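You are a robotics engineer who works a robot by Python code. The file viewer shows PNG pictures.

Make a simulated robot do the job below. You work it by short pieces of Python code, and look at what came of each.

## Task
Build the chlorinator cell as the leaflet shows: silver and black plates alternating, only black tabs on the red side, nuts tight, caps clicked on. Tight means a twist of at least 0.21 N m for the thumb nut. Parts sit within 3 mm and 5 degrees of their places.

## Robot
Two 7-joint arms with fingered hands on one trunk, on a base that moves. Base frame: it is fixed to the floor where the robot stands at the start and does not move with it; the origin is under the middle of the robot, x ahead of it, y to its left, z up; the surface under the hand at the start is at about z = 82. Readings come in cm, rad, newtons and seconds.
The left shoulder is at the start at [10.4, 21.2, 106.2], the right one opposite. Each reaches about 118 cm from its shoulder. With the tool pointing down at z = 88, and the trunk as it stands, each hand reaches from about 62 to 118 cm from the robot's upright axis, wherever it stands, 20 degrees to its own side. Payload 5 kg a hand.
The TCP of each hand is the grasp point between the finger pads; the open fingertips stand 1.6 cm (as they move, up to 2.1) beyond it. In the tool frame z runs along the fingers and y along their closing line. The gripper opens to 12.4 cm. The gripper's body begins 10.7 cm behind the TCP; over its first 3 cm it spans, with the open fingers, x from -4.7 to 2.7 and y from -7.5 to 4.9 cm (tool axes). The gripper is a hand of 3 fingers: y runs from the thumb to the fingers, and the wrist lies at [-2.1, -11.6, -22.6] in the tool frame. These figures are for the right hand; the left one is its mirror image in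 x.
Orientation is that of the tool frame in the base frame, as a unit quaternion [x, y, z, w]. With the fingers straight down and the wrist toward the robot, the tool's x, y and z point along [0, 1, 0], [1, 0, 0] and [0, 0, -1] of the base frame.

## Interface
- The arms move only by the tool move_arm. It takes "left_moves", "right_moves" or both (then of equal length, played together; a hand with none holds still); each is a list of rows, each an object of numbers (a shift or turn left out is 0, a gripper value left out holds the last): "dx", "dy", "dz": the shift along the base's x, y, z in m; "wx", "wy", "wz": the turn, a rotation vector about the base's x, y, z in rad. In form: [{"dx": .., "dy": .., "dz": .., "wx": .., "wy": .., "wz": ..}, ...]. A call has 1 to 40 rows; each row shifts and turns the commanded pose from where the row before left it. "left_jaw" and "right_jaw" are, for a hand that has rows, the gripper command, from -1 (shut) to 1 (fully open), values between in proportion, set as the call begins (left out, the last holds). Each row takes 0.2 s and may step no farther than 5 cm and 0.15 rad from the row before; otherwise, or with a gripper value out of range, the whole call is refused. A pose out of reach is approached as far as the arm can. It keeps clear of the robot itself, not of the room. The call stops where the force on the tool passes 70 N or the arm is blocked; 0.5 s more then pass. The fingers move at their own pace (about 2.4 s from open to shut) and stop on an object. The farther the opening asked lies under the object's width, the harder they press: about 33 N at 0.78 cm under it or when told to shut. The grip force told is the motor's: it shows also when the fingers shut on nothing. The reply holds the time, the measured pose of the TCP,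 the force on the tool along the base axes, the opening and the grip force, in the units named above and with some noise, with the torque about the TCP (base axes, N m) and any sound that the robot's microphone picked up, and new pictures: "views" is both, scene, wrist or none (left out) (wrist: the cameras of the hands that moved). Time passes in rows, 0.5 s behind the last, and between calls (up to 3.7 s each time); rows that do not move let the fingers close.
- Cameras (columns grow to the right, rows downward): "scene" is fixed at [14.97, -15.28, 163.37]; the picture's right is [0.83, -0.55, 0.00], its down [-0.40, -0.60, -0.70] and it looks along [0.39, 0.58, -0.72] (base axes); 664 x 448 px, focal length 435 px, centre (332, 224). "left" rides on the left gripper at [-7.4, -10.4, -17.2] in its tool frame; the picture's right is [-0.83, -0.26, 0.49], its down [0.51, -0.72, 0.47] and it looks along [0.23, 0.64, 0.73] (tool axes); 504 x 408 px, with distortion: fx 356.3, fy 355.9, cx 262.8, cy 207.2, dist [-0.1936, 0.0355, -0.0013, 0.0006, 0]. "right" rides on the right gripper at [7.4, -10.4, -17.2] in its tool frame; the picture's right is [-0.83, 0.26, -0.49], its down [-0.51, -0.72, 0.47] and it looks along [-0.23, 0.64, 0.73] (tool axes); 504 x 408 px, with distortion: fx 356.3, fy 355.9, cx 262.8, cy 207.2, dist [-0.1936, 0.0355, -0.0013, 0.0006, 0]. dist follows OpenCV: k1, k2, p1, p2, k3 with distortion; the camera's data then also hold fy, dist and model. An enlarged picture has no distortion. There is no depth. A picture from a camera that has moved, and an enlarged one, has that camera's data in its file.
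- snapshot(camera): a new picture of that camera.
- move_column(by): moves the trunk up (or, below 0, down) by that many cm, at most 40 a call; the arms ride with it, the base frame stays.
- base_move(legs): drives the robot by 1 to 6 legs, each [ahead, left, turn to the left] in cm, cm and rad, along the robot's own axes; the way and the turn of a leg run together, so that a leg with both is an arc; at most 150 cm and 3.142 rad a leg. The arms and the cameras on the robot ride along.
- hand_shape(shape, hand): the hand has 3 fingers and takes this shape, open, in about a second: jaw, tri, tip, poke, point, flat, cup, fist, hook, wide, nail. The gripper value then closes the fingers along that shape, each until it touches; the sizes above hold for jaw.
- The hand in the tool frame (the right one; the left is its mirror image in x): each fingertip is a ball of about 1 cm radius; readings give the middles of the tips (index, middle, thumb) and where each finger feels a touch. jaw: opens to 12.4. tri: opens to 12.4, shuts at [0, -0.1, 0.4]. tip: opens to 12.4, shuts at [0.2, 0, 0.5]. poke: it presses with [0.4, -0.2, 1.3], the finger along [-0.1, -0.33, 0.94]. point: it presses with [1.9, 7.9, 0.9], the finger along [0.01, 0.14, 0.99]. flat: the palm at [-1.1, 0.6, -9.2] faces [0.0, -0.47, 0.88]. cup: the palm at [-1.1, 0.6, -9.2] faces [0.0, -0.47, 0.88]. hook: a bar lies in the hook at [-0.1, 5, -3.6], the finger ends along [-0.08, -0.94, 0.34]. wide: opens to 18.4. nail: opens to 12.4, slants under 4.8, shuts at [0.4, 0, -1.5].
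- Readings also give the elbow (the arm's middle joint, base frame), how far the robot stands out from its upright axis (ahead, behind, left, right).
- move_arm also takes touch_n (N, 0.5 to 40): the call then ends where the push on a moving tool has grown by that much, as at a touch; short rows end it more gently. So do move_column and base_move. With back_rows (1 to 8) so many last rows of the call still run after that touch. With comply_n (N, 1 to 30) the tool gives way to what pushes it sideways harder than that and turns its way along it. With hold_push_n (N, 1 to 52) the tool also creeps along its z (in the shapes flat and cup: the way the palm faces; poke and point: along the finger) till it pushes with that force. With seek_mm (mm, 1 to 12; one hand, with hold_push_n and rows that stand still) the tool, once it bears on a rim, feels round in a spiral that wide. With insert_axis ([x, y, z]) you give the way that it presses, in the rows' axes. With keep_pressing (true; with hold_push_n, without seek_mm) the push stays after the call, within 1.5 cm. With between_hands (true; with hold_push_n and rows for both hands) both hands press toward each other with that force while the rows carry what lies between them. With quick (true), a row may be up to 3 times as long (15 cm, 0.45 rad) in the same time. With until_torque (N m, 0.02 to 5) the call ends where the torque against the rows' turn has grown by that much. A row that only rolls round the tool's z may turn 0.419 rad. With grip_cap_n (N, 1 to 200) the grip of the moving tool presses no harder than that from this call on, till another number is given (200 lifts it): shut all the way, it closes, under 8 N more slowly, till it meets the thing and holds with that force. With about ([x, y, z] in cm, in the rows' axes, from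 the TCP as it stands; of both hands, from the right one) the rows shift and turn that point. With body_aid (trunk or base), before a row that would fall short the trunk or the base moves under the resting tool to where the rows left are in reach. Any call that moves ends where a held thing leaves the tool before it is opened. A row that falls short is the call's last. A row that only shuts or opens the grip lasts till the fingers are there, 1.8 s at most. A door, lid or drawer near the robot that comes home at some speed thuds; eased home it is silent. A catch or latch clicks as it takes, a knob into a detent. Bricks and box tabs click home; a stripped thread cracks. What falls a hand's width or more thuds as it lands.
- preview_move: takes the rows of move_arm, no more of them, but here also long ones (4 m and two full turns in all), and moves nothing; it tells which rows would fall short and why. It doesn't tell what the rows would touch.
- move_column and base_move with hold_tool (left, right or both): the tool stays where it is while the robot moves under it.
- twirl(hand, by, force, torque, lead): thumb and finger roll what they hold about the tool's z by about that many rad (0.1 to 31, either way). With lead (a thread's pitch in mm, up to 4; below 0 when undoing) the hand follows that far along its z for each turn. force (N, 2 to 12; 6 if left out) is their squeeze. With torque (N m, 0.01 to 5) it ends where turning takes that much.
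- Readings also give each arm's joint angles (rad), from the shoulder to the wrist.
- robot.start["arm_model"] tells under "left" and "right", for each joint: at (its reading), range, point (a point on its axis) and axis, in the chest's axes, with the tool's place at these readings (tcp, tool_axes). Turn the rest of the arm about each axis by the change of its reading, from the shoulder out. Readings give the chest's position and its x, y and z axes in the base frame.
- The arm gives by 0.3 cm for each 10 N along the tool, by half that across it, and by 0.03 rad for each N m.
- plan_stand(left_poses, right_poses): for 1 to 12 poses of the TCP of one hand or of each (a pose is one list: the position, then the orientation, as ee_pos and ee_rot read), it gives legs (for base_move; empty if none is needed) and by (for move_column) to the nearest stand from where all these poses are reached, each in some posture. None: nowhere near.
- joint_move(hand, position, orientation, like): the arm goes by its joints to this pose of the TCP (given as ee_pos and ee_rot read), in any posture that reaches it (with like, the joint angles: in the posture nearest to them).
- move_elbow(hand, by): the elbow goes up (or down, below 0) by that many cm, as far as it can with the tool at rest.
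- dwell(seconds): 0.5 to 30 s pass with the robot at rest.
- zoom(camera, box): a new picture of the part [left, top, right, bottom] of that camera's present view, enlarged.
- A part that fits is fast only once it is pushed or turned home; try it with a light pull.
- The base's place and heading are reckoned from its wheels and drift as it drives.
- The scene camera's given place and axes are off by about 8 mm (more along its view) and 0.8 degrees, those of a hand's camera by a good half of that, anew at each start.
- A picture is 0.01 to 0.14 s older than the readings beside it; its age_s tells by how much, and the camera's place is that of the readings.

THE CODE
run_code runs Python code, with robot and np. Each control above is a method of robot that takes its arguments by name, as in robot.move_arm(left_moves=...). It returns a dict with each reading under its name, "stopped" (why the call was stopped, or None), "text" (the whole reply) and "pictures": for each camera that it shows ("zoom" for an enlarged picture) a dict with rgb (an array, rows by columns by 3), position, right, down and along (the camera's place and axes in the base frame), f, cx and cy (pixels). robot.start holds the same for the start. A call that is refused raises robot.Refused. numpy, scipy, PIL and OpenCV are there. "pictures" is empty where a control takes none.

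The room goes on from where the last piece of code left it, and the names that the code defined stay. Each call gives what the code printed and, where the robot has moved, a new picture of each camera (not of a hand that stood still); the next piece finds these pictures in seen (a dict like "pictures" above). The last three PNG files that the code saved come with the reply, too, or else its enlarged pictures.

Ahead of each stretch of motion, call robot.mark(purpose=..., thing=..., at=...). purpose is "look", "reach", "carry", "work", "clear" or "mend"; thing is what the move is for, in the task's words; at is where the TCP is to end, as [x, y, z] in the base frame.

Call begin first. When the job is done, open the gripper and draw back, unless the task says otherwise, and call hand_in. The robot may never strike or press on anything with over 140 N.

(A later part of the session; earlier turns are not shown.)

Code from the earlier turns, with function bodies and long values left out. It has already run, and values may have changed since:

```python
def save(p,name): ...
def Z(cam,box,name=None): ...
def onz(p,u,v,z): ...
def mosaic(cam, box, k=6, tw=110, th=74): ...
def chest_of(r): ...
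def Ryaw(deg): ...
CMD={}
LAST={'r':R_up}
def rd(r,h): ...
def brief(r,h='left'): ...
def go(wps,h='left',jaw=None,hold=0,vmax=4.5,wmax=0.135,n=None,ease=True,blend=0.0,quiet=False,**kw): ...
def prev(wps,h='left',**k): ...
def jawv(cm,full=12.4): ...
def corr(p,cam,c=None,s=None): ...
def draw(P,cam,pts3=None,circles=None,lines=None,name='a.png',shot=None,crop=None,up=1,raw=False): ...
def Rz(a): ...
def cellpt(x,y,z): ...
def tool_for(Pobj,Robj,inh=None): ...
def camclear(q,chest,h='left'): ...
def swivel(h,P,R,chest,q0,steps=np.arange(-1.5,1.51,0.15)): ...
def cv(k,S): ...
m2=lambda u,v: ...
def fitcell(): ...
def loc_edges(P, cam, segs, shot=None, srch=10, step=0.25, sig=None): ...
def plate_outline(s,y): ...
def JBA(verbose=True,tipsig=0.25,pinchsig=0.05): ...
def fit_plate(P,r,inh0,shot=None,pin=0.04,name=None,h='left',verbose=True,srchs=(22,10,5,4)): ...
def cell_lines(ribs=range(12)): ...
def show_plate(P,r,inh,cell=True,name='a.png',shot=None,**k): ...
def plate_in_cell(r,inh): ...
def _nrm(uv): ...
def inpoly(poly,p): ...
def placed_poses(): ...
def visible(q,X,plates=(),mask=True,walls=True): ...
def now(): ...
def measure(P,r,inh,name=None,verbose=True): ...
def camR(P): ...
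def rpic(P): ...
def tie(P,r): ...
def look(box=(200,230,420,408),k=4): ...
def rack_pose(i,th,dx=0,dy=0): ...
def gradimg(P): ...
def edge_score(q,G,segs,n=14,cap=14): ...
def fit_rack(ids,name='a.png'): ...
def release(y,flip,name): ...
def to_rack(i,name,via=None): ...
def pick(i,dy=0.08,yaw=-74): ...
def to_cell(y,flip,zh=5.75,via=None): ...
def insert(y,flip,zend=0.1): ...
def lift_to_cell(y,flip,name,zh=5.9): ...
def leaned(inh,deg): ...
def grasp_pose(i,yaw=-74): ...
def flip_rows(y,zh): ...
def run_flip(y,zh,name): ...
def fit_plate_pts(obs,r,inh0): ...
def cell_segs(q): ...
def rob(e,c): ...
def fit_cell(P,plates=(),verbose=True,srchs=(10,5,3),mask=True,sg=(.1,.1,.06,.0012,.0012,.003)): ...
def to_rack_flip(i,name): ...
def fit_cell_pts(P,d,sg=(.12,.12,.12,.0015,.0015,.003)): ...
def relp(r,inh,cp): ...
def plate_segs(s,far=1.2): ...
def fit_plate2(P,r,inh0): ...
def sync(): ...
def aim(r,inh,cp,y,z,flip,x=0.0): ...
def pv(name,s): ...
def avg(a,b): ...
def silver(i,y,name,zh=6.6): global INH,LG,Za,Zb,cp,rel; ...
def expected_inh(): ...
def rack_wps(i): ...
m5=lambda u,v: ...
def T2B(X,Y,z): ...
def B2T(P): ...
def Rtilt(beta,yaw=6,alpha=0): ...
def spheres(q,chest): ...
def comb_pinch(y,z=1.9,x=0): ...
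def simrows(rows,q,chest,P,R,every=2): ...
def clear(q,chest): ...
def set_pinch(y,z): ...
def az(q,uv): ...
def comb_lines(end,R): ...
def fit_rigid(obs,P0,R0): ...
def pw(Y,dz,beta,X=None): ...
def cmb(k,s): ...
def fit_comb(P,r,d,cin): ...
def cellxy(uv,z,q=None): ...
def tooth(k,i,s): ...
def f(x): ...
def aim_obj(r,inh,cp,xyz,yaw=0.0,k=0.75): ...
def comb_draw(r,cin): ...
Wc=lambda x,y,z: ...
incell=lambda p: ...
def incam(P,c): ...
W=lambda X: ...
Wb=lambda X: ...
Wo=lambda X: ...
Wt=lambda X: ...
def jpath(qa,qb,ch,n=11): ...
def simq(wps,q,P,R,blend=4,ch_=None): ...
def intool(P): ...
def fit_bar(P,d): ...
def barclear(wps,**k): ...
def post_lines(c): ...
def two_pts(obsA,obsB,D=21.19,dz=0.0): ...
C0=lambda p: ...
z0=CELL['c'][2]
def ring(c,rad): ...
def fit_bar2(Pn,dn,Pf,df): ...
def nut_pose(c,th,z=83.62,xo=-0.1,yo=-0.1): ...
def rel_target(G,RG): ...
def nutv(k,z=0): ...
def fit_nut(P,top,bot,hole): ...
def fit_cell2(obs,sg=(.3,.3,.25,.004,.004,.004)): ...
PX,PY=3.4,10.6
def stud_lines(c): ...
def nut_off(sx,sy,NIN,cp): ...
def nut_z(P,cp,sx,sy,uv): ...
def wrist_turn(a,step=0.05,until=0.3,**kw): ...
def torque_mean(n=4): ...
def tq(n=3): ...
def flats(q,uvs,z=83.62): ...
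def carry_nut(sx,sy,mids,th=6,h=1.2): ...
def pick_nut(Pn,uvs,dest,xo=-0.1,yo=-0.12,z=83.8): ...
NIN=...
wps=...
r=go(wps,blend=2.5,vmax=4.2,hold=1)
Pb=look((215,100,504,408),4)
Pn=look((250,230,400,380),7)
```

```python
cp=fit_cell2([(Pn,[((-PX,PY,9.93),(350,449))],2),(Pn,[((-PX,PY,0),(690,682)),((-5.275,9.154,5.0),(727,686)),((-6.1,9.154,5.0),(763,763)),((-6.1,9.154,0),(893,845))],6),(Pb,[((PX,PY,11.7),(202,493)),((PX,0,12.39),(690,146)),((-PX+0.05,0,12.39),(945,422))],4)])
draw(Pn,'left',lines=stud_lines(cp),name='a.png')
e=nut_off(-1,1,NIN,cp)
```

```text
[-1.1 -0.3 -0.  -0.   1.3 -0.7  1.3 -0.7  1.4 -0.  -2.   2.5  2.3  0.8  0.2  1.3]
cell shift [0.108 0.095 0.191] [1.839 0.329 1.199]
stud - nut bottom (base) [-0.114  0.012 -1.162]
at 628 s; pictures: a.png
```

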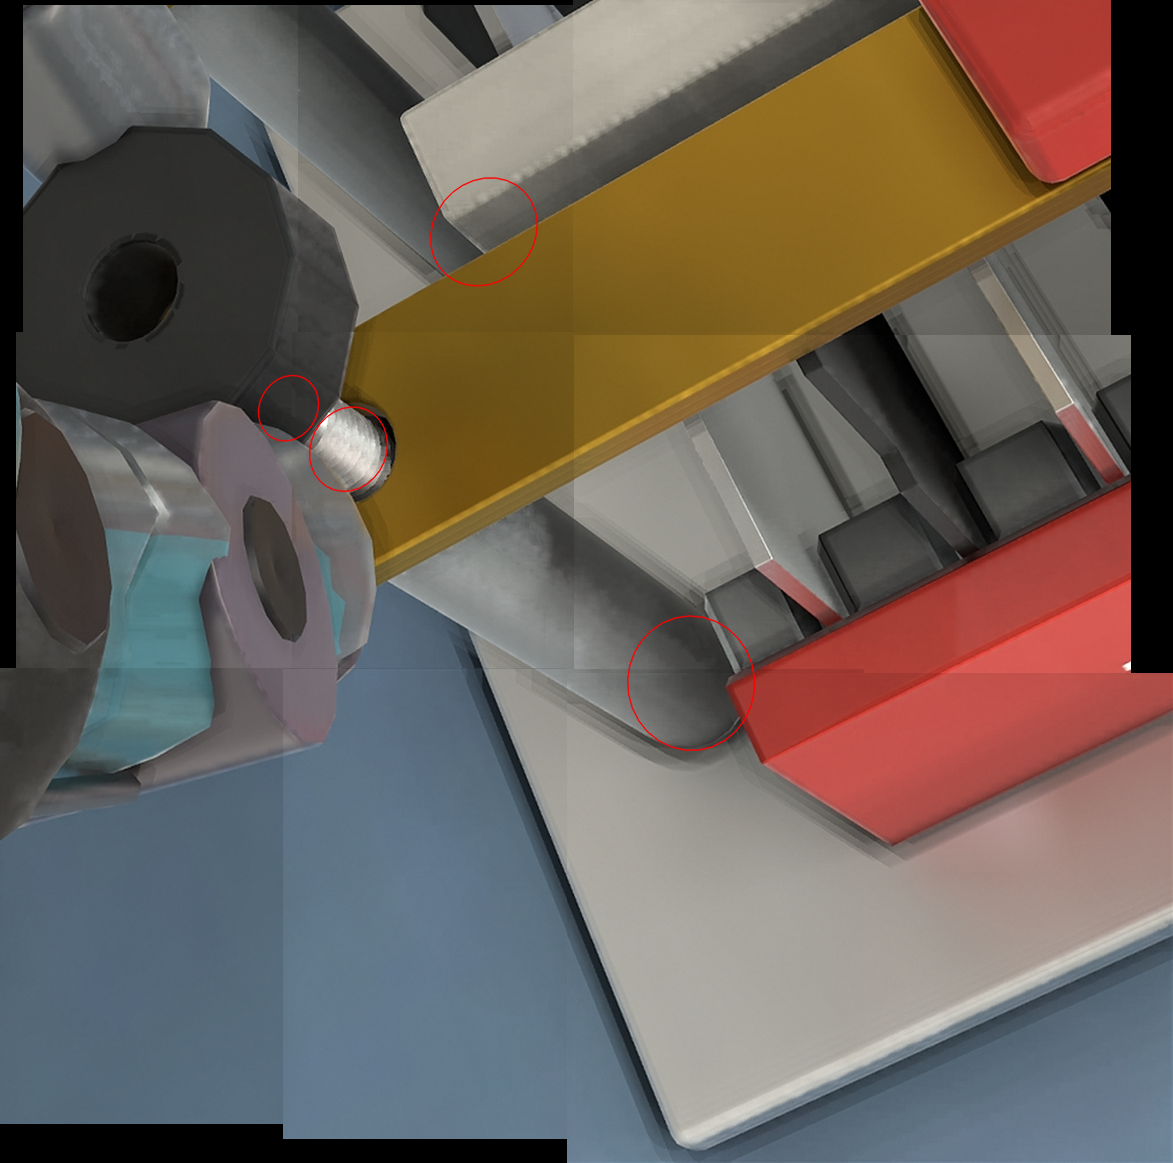

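```python
P,R=CMD['left'];p0,_=rd(r,'left');d=np.array([-0.09,0.01,0])
r=go([(P+d+[0,0,-0.6],R),(P+d+[0,0,-2.6],R)],vmax=0.25,touch_n=2.5)
dp=rd(r,'left')[0]-p0;print(dp,r['left_fingertips'])
Pn=look((215,215,385,408),6);save(Pn,'c.png')
if r['stopped'] and dp[2]<-1.7:
    robot.mark(purpose="work",thing="thumb nut",at=list(CMD['left'][0]-[0,0,0.5]))
    r=robot.twirl(hand='left',by=17.6,force=7,torque=0.1,lead=1.8);LAST['r']=r;brief(r);print(r['left_fingertips'])
    Pn2=look((215,215,385,408),6);save(Pn2,'a.png');Z('left',[252,253,284,285],'b.png')
```

```text
left t 630.5 pos [40.12 78.59 95.13] rpy [-0.08 -0.08  5.35] cmd [40.12 78.59 95.13] F [0.0, 0.8, 1.0] T [0.03, -0.03, 0.02] open 2.49 gf 6.1 stopped stopped in row 11 (left hand): the force on the tool changed by as much as was asked; the commanded pose now lies on the row's line, as far along as the tool got
   >> left_touch: [[-0.31, 1.41, 0.49], -, [0.01, -1.49, 0.32]]
   >> left joints allow a turn about the tool's z of: [2.793, -1.745]
   >> stopped in row 11 (left hand): the force on the tool changed by as much as was asked; the commanded pose now lies on the row's line, as far along as the tool got
[-0.27  0.01 -2.  ] [[-0.16, 2.23, 0.4], [1.2, -0.35, -7.1], [-0.12, -2.31, 0.32]]
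left t 695.0 pos [40.19 78.57 94.69] rpy [-0.09 -0.24  5.68] cmd [40.12 78.59 95.13] F [0.1, 0.2, 0.6] T [-0.02, 0.04, -0.02] open 4.88 gf 0.0 stopped the twist at the wrist rose to the torque asked for
   >> fingers rolled: 17.436
   >> strokes: 28
   >> stopped: the twist at the wrist rose to the torque asked for
[[0.02, 3.28, 0.46], [1.29, -0.41, -5.72], [0.05, -3.59, 0.32]]
at 695 s; pictures: scene, left, c.png, a.png, b.png
```

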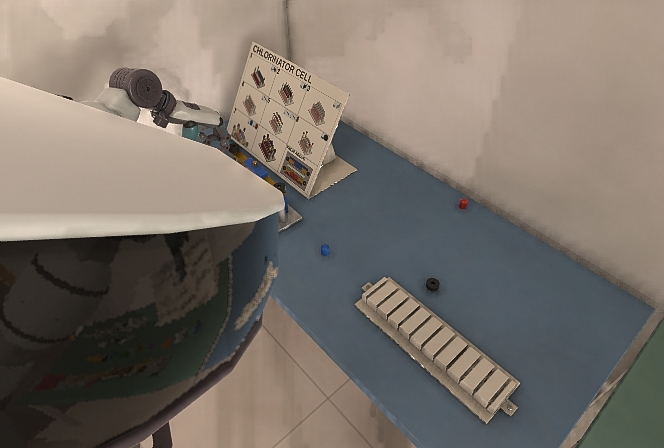

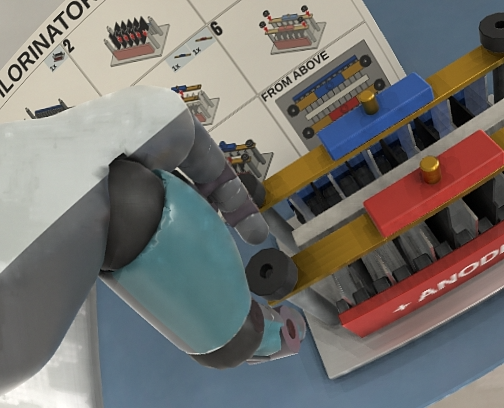

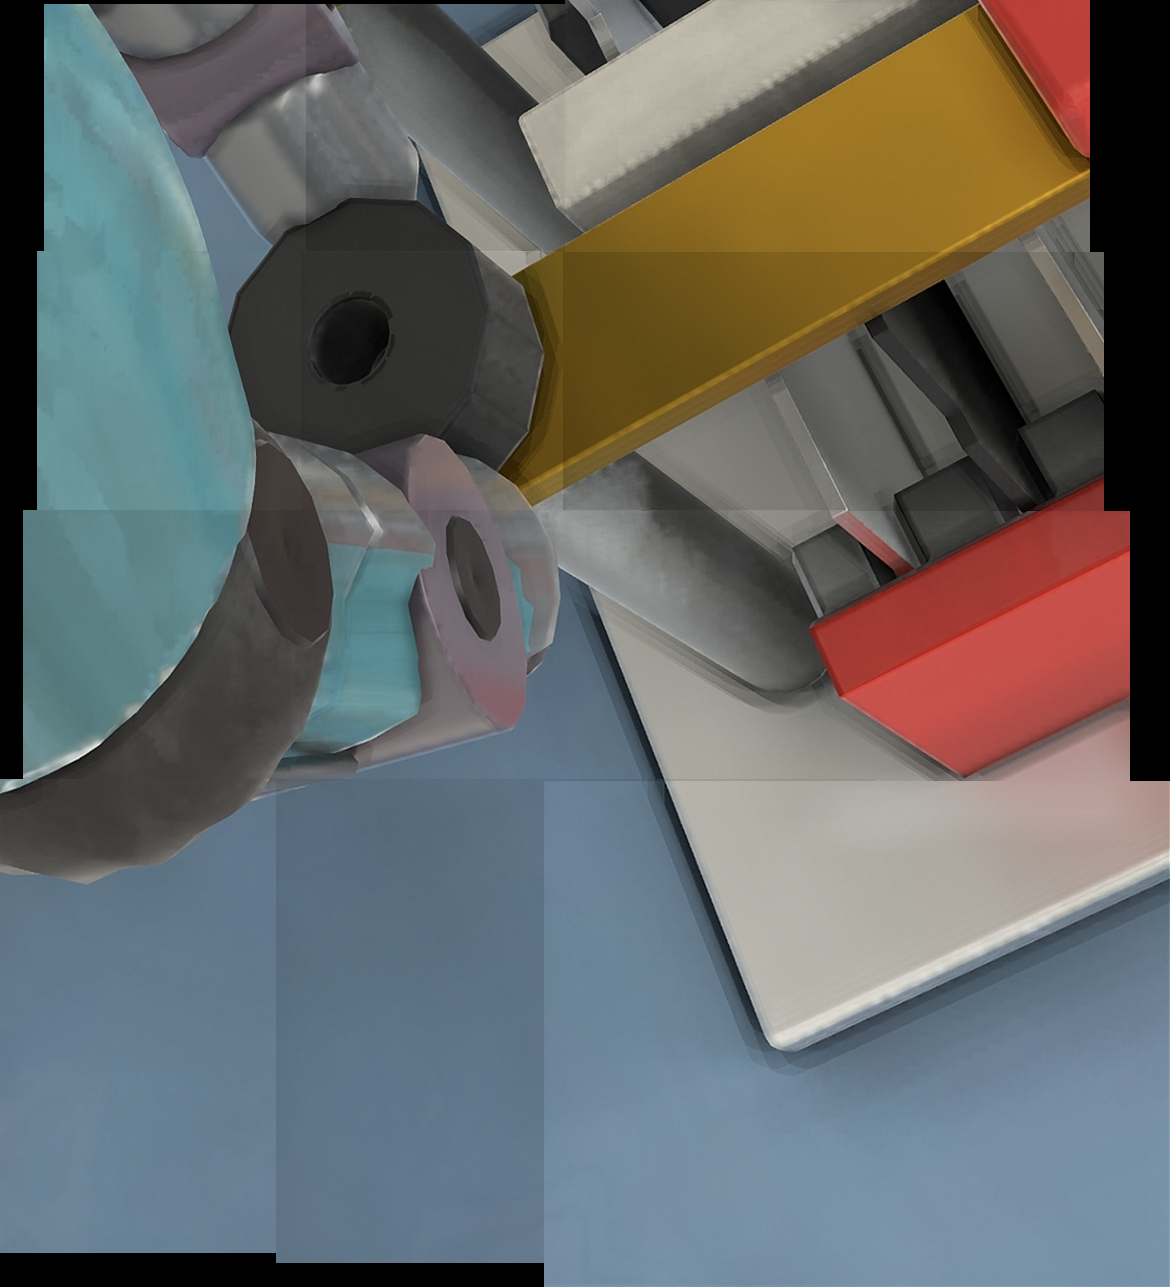

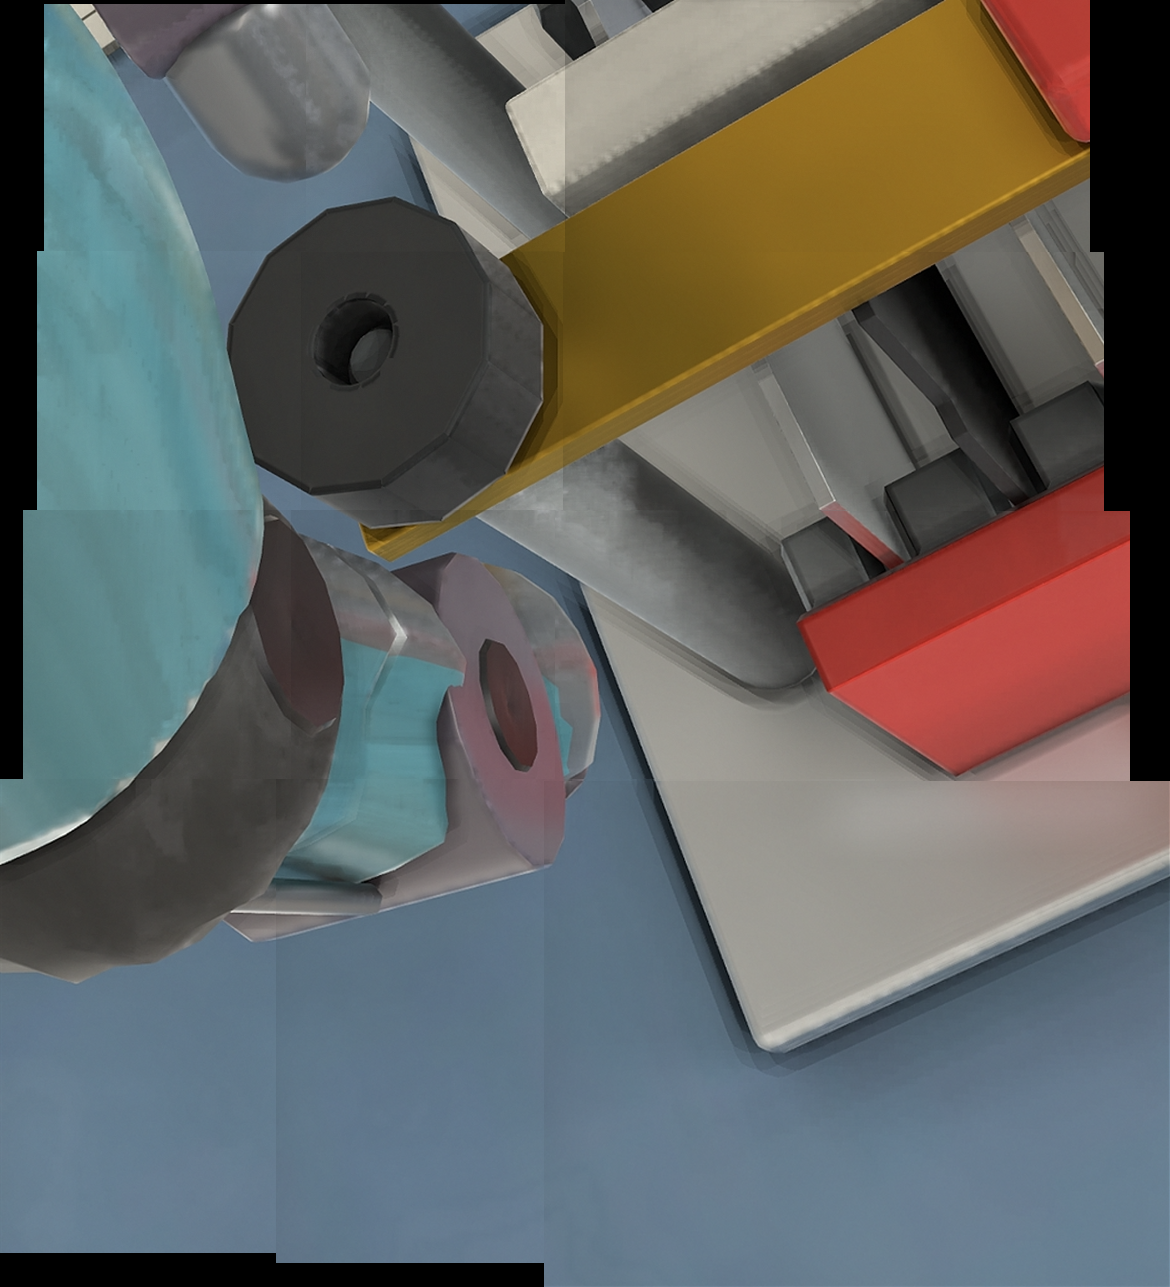

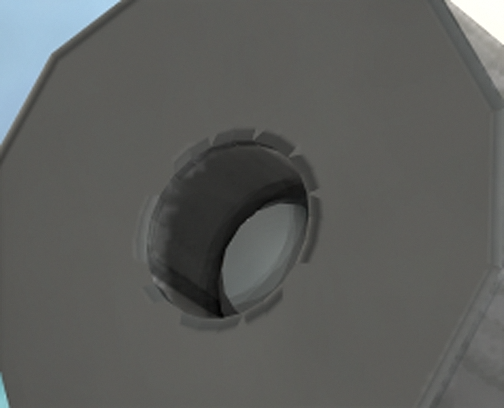

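```python
sync();P,R=CMD['left']
r=go([(P,R)],jaw=-1,n=1,hold=3,grip_cap_n=19)
r=wrist_turn(-1.0,step=0.04,until=0.32)
tq(2)
Pn2=look((215,215,385,408),6);save(Pn2,'a.png')
```

```text
left t 697.6 pos [40.19 78.61 94.66] rpy [-0.1  -0.4   5.84] cmd [40.19 78.57 94.69] F [0.1, 0.0, 0.6] T [0.0, -0.04, 0.05] open 2.4 gf 19.1 stopped None
   >> left_touch: [[-0.19, 1.38, 0.53], -, [-0.06, -1.46, 0.33]]
   >> left joints allow a turn about the tool's z of: [2.793, -1.745]
left t 704.5 pos [39.83 78.36 94.64] rpy [ -0.08  -0.58 -51.1 ] cmd [40.19 78.57 94.69] F [-6.1, -6.4, -0.1] T [-0.06, -0.03, 0.2] open 2.38 gf 18.9 stopped None
   >> left_touch: [[-0.11, 1.38, 0.57], -, [0.12, -1.39, 0.28]]
   >> left joints allow a turn about the tool's z of: [1.92, -2.793]
[[-0.23, 2.03, 0.47], [1.35, -0.32, -7.13], [-0.15, -2.2, 0.29]]
T [-0.01   0.025  0.205] [0.2  0.21] F [-6.4 -5.9 -0.4]
at 705 s; pictures: scene, left, a.png
```

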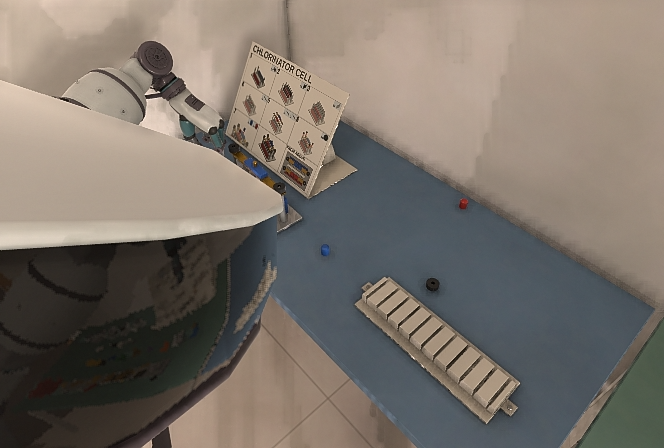

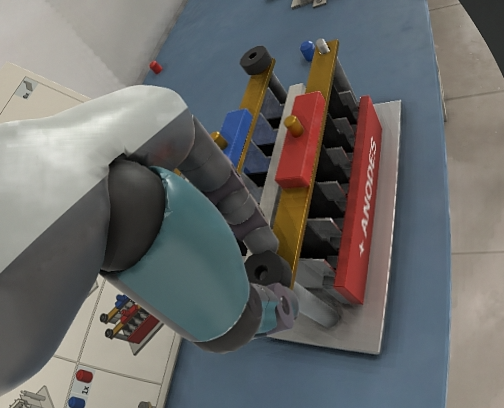

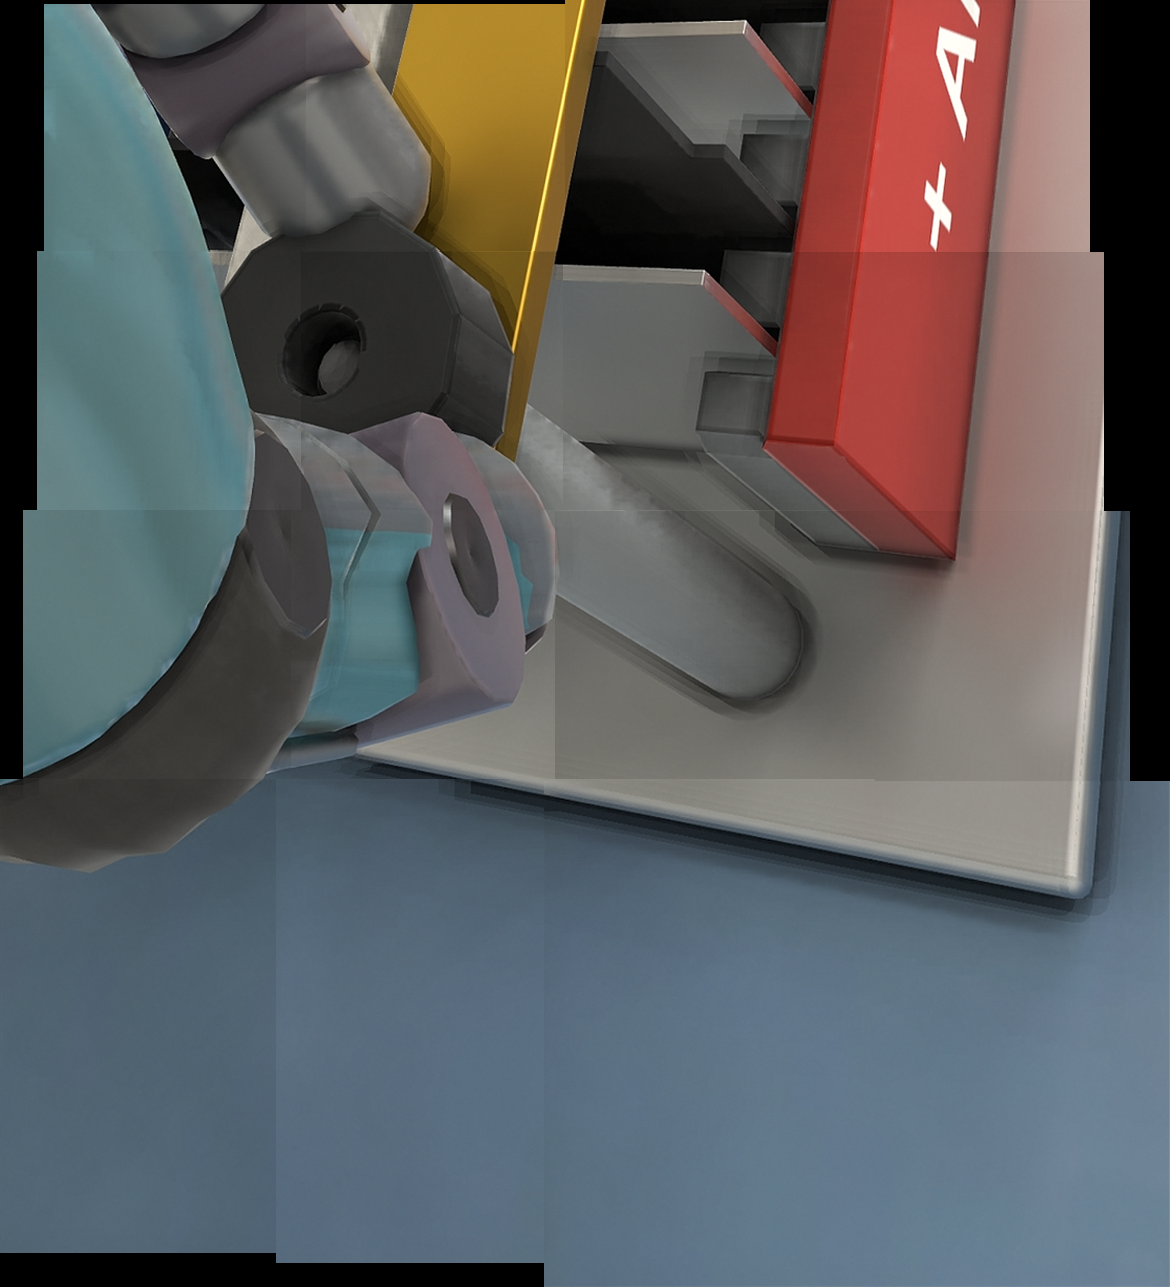

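```python
Z('left',[247,255,279,287],'a.png')
q=corr(Pn2,'left');pt,Rt=rd(LAST['r'],'left');N=onz(q,323,350,94.66);print('nut',N,'in tool',Rt.T@(N-pt))
print('cell check',C0(onz(q,834,445,z0+5.15)),C0(onz(q,955,559,z0+.15)),C0(onz(q,882,0,z0+5.15)))
```

```text
nut [39.965 78.481 94.66 ] in tool [ 0.18  -0.009 -0.021]
cell check [-6.24  9.32  5.15] [-6.2   9.29  0.15] [-6.08  3.59  5.15]
at 705 s; pictures: a.png
```

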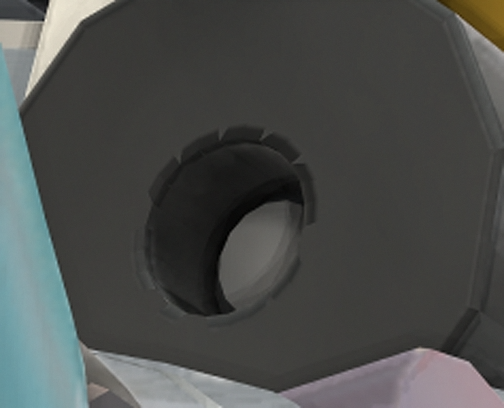

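```python
Z('scene',[255,180,315,240],'a.png')
Pb=look((220,20,420,200),5);save(Pb,'b.png')
```

```text
at 705 s; pictures: a.png, b.png
```

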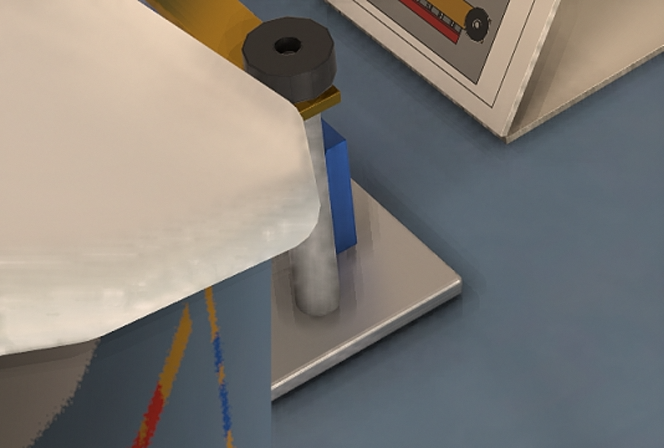

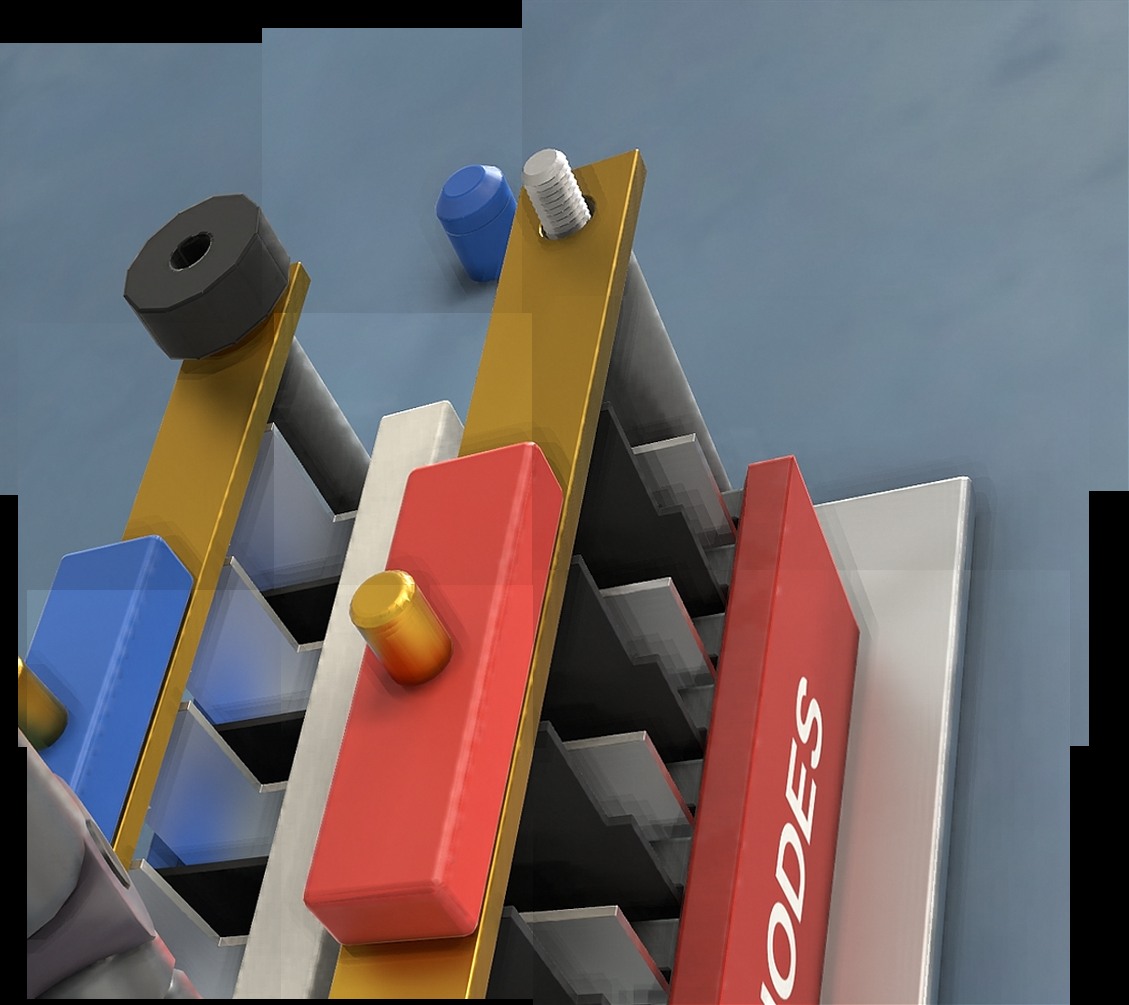

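```python
P,R=CMD['left']
robot.mark(purpose="work",thing="thumb nut",at=list(P))
r=go([(P,R)],jaw=jawv(4.0),n=1,quiet=True)
r=go([(P+[0,0,0.25],Rz(np.radians(30))@R),(P,Rz(np.radians(61))@R)],wmax=0.14)
Pn2=look((215,215,385,408),6);save(Pn2,'a.png')
```

```text
left t 710.5 pos [40.15 78.68 94.68] rpy [-0.11 -0.4   9.49] cmd [40.19 78.57 94.69] F [-0.1, 0.0, 0.7] T [-0.02, -0.01, -0.01] open 4.15 gf 0.1 stopped None
   >> left joints allow a turn about the tool's z of: [2.967, -1.745]
at 711 s; pictures: scene, left, a.png
```

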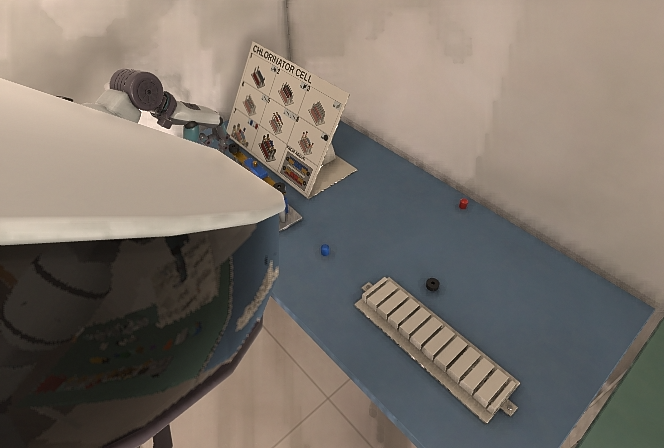

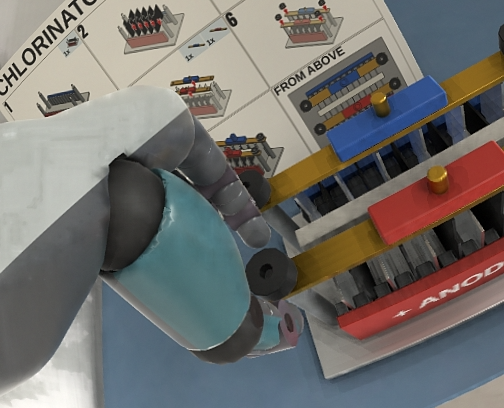

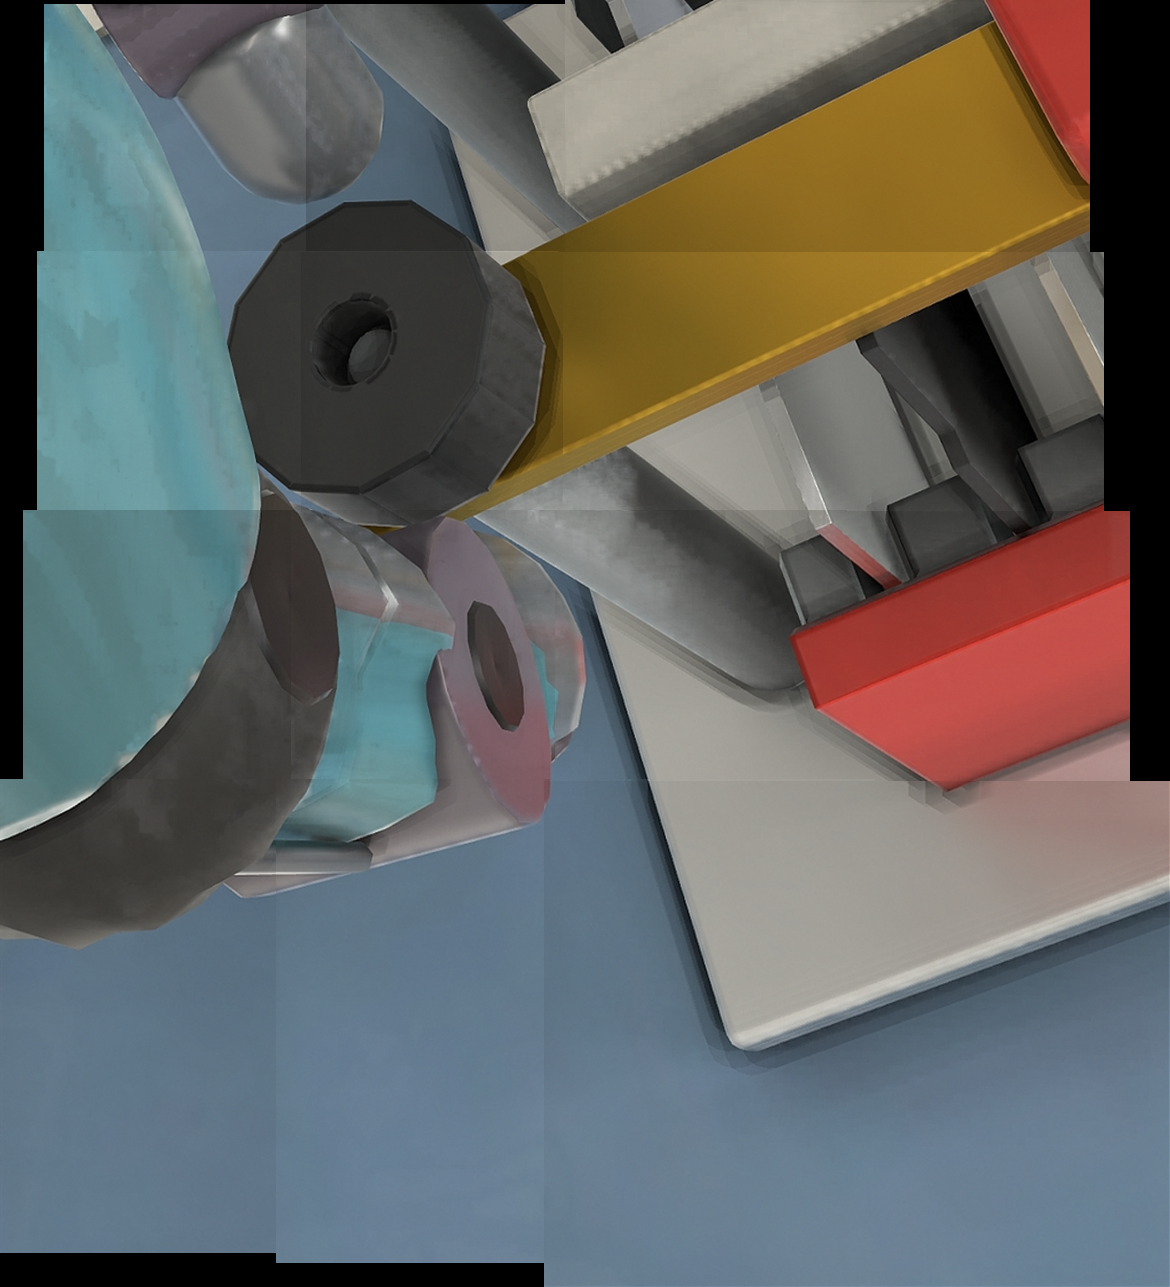

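```python
P,R=CMD['left']
r=go([(P+0.07*R[:,0],R)],jaw=-1,n=1,hold=3,grip_cap_n=19)
r=wrist_turn(-0.64,step=0.04,until=0.32)
tq(2)
Pn2=look((215,215,385,408),6);save(Pn2,'a.png')
```

```text
left t 712.5 pos [40.1  78.63 94.73] rpy [-0.11 -0.4   9.41] cmd [40.179 78.639 94.69 ] F [1.0, 1.7, 0.7] T [-0.01, 0.02, 0.07] open 2.42 gf 18.3 stopped None
   >> left_touch: [[-0.16, 1.53, 0.48], -, [-0.13, -1.43, 0.34]]
   >> left joints allow a turn about the tool's z of: [2.967, -1.745]
left t 716.5 pos [40.14 78.64 94.74] rpy [  0.03  -0.32 -11.12] cmd [40.14 78.64 94.74] F [0.8, -0.7, 0.4] T [0.02, -0.05, 0.3] open 2.4 gf 19.3 stopped stopped in row 10 (left hand): the torque grew by the amount asked; the commanded pose is now the measured one
   >> left_touch: [[-0.3, 1.48, 0.49], -, [-0.2, -1.37, 0.4]]
   >> left joints allow a turn about the tool's z of: [2.618, -2.094]
   >> stopped in row 10 (left hand): the torque grew by the amount asked; the commanded pose is now the measured one
[[-0.21, 2.09, 0.54], [1.33, -0.22, -7.09], [-0.41, -2.23, 0.24]]
T [ 0.01 -0.04  0.35] [0.33 0.37] F [ 0.4 -0.5  0.2]
at 717 s; pictures: scene, left, a.png
```

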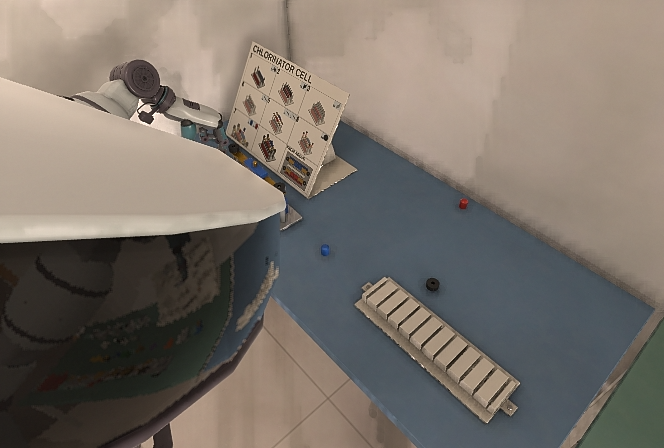

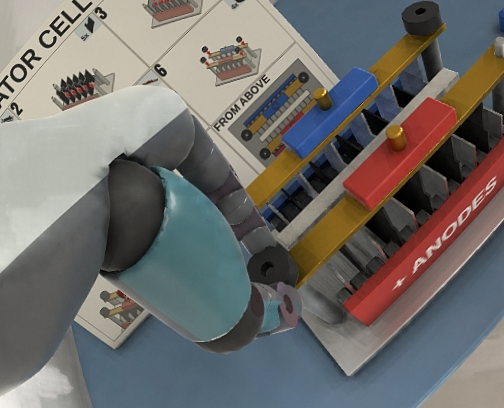

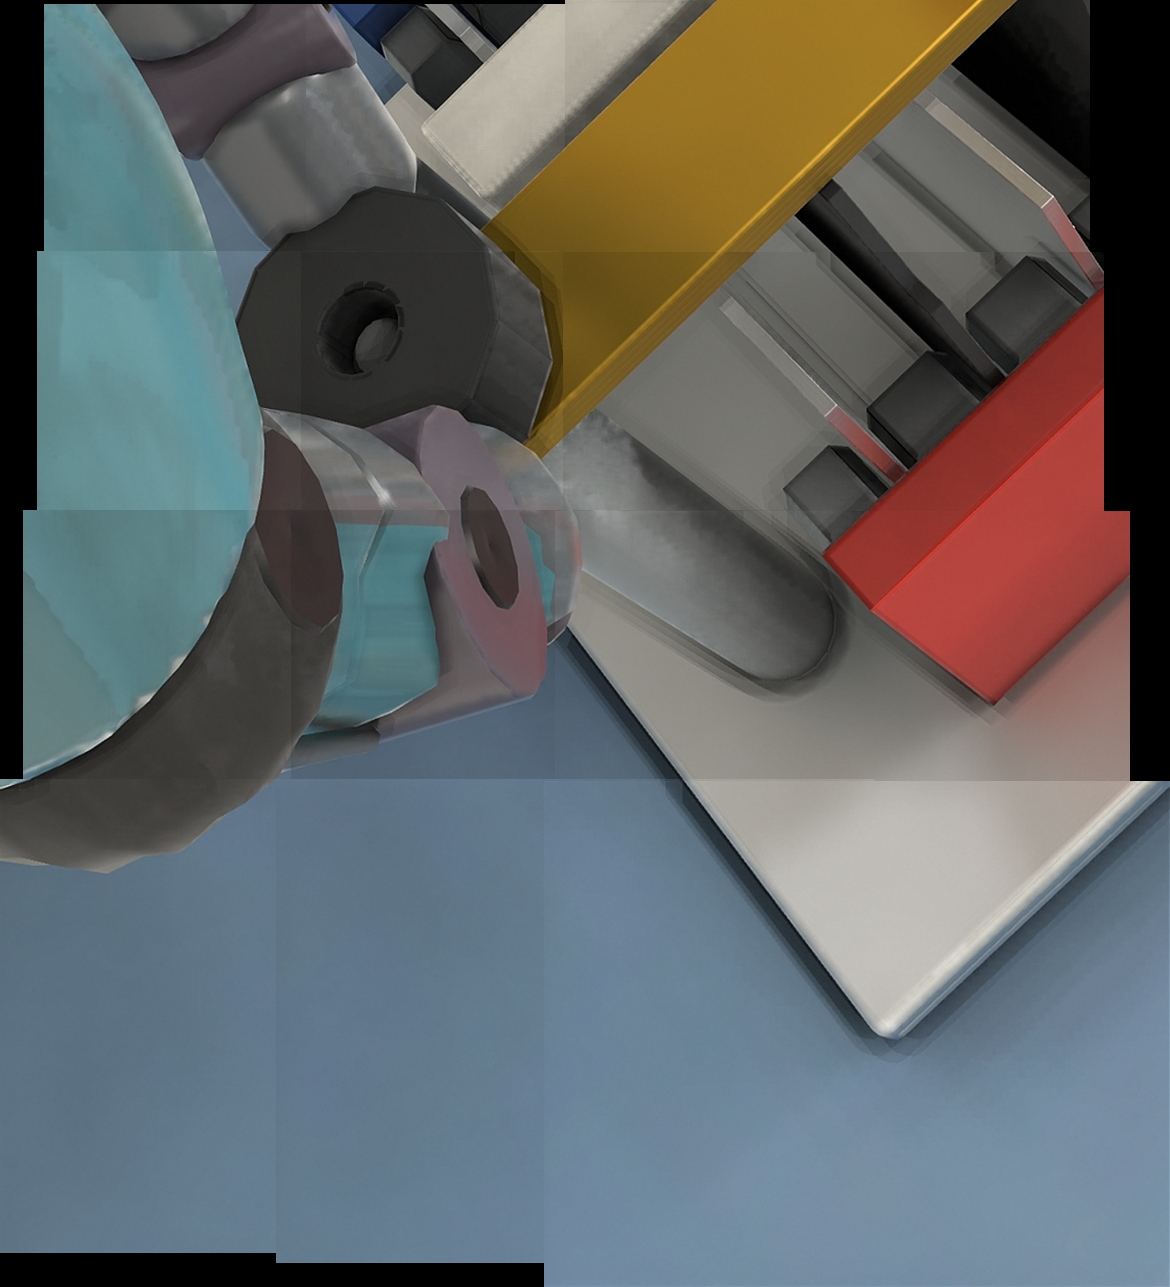

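```python
Ps=mosaic('scene',[416,271,448,297],24);save(Ps,'a.png')
P,R=CMD['left'];r=LAST['r'];q0=np.array(r['left_joint angles']);ch=chest_of(r);print(q0,r['left_elbow'])
Dn=np.array([67.2,20.95,83.8])
for th in (-30,-45,-60):
    wps=[(P+[0,0,5.5],R),(np.array([46,62,99.5]),Ryaw(-20)),(np.array([56,42,97]),Ryaw(-35)),(Dn+[-1.5,3,9],Ryaw(th)),(Dn,Ryaw(th))]
    qe=simq(wps,q0,P,R,blend=3);print(th,clear(qe,ch))
```

```text
[-0.161  0.88   0.953  1.649  1.381 -1.374 -0.668] [-6.91, 59.94, 105.17]
  end q [ 0.71  0.71 -0.49  1.91  0.76 -1.19  0.09] elbow [21. 51. 97.] min clear leaf/wall/table/cell [16.1 27.9  3.8  3.9] margin 0.43 max step 0.18 rows 19
-30 leaf 25.9 fore18 | wall 27.9 palm2 | table 3.8 pip | cell 8.2 fore28
  end q [ 0.75  0.73 -0.5   1.84  0.98 -1.18 -0.23] elbow [22. 52. 98.] min clear leaf/wall/table/cell [16.1 28.   3.8  3.9] margin 0.44 max step 0.19 rows 19
-45 leaf 24.0 fore18 | wall 28.0 palm2 | table 3.8 pip | cell 6.8 fore28
  end q [ 0.8   0.72 -0.52  1.76  1.18 -1.23 -0.55] elbow [24. 52. 99.] min clear leaf/wall/table/cell [16.1 28.2  3.8  3.9] margin 0.44 max step 0.2 rows 19
-60 leaf 22.2 fore18 | wall 28.2 palm2 | table 3.8 pip | cell 5.6 fore35
at 717 s; pictures: a.png
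```

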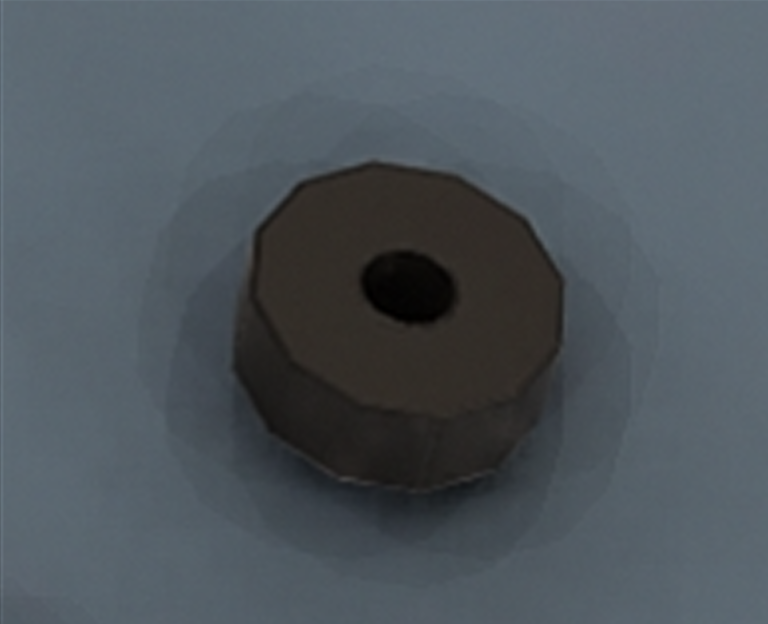

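```python
cD,fD=flats(corr(Ps,'scene'),[(374,161),(455,174),(524,217),(564,283),(562,348),(299,183),(254,233)])
th=-45+((fD+45+15)%30-15);print(th)
G,RG=nut_pose(cD+[0.03,0.1],th,z=83.8)
robot.mark(purpose="clear",thing="thumb nut",at=list(P+[0,0,5]))
r=go([(P,R)],jaw=jawv(4.2),n=1,hold=1,quiet=True)
robot.mark(purpose="reach",thing="thumb nut",at=list(G))
wps=[(P+[0,0,5.5],R),(np.array([46,62,100.]),Ryaw(-20)),(np.array([56,42,97.5]),Ryaw(-35)),(G+[-1.5,3,9],RG),(G+[0,0,4.5],RG),(G+[0,0,1.9],RG)]
qe=simq(wps,q0,P,R,blend=2.5)
r=go(wps,blend=2.5,vmax=4.2)
q1=np.array(r['left_joint angles']);print(q1,r['left_elbow'],clear(q1,chest_of(r)))
Pn=look((235,225,335,335),7);save(Pn,'a.png')
```

```text
centre [67.162 20.882] flat normal 14.6 res [ 0.    0.   -0.   -0.01  0.01 -0.    0.  ]
-45.43232577076782
  end q [ 0.77  0.74 -0.5   1.86  1.   -1.2  -0.22] elbow [23. 52. 99.] min clear leaf/wall/table/cell [16.4 27.9  5.7  3.9] margin 0.43 max step 0.19 rows 19
left t 723.6 pos [67.44 21.03 85.77] rpy [  0.04   0.11 -45.84] cmd [67.333 20.981 85.7  ] F [-0.5, -0.3, -0.1] T [0.03, -0.02, -0.01] open 4.28 gf 0.1 stopped None
   >> left joints allow a turn about the tool's z of: [3.142, -2.618]
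[ 0.764  0.721 -0.471  1.855  0.998 -1.223 -0.243] [22.97, 51.58, 98.24] leaf 24.2 fore18 | wall 27.8 palm2 | table 5.9 pip | cell 6.7 fore35
at 724 s; pictures: scene, left, a.png
```

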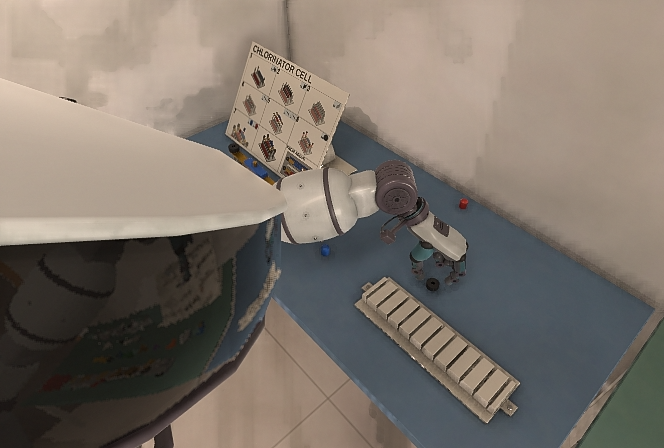

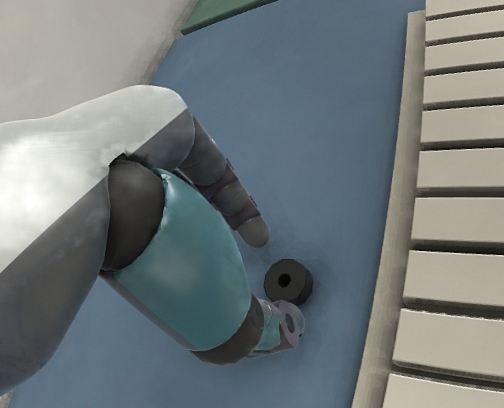

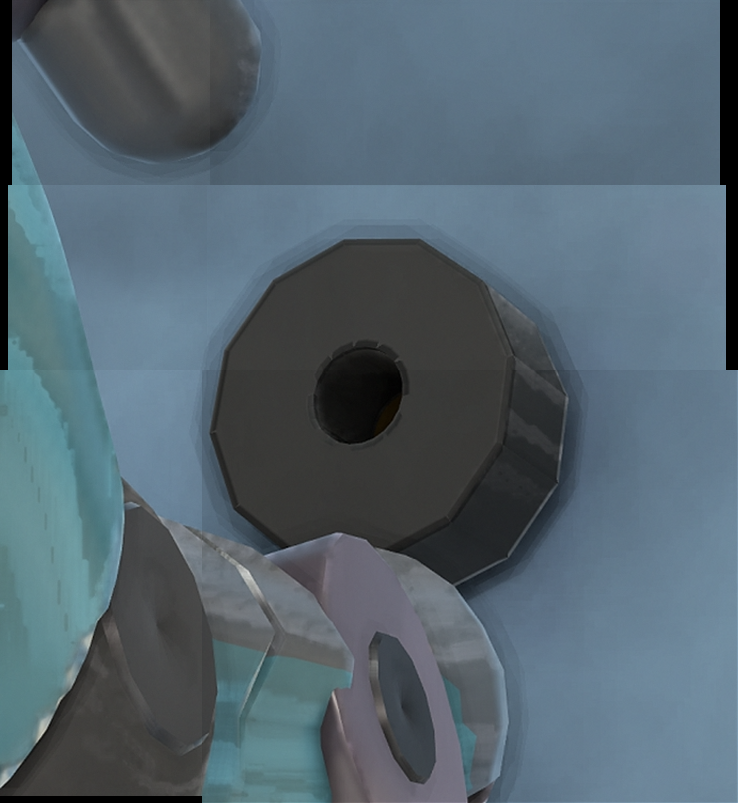

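```python
r=pick_nut(Pn,[(343,240),(420,240),(483,281),(514,357),(504,445),(450,520),(274,282),(225,351),(210,432),(235,506)],cellpt(-3.4,-10.6,12.3),z=83.83)
Pn=look((215,215,325,345),6);save(Pn,'a.png')
```

```text
centre [67.238 20.875] flat normal 14.2 res [ 0.   -0.01 -0.01 -0.01  0.01 -0.02 -0.01  0.    0.   -0.02]
shift [-0.047 -0.171 -1.94 ] -45.78177523347365
left t 725.1 pos [67.32 20.94 83.75] rpy [  0.04   0.11 -45.84] cmd [67.287 20.81  83.76 ] F [0.5, 0.4, 0.6] T [-0.01, 0.01, 0.01] open 4.28 gf 0.1 stopped None
   >> left joints allow a turn about the tool's z of: [3.142, -2.793]
left t 727.4 pos [67.32 20.94 83.76] rpy [  0.04   0.11 -45.84] cmd [67.287 20.81  83.76 ] F [0.5, 0.7, -0.1] T [-0.01, 0.03, -0.01] open 2.49 gf 5.5 stopped None
   >> left_touch: [[-0.3, 1.42, 0.51], -, [-0.01, -1.62, 0.32]]
   >> left joints allow a turn about the tool's z of: [3.142, -2.793]
left t 728.6 pos [67.33 20.91 86.8 ] rpy [  0.15   0.06 -45.84] cmd [67.287 20.81  86.76 ] F [0.5, 0.9, -0.7] T [0.03, 0.0, 0.0] open 2.49 gf 6.3 stopped None
   >> left_touch: [[-0.31, 1.3, 0.53], -, [-0.01, -1.55, 0.35]]
   >> left joints allow a turn about the tool's z of: [3.142, -2.618]
at 729 s; pictures: scene, left, a.png
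```

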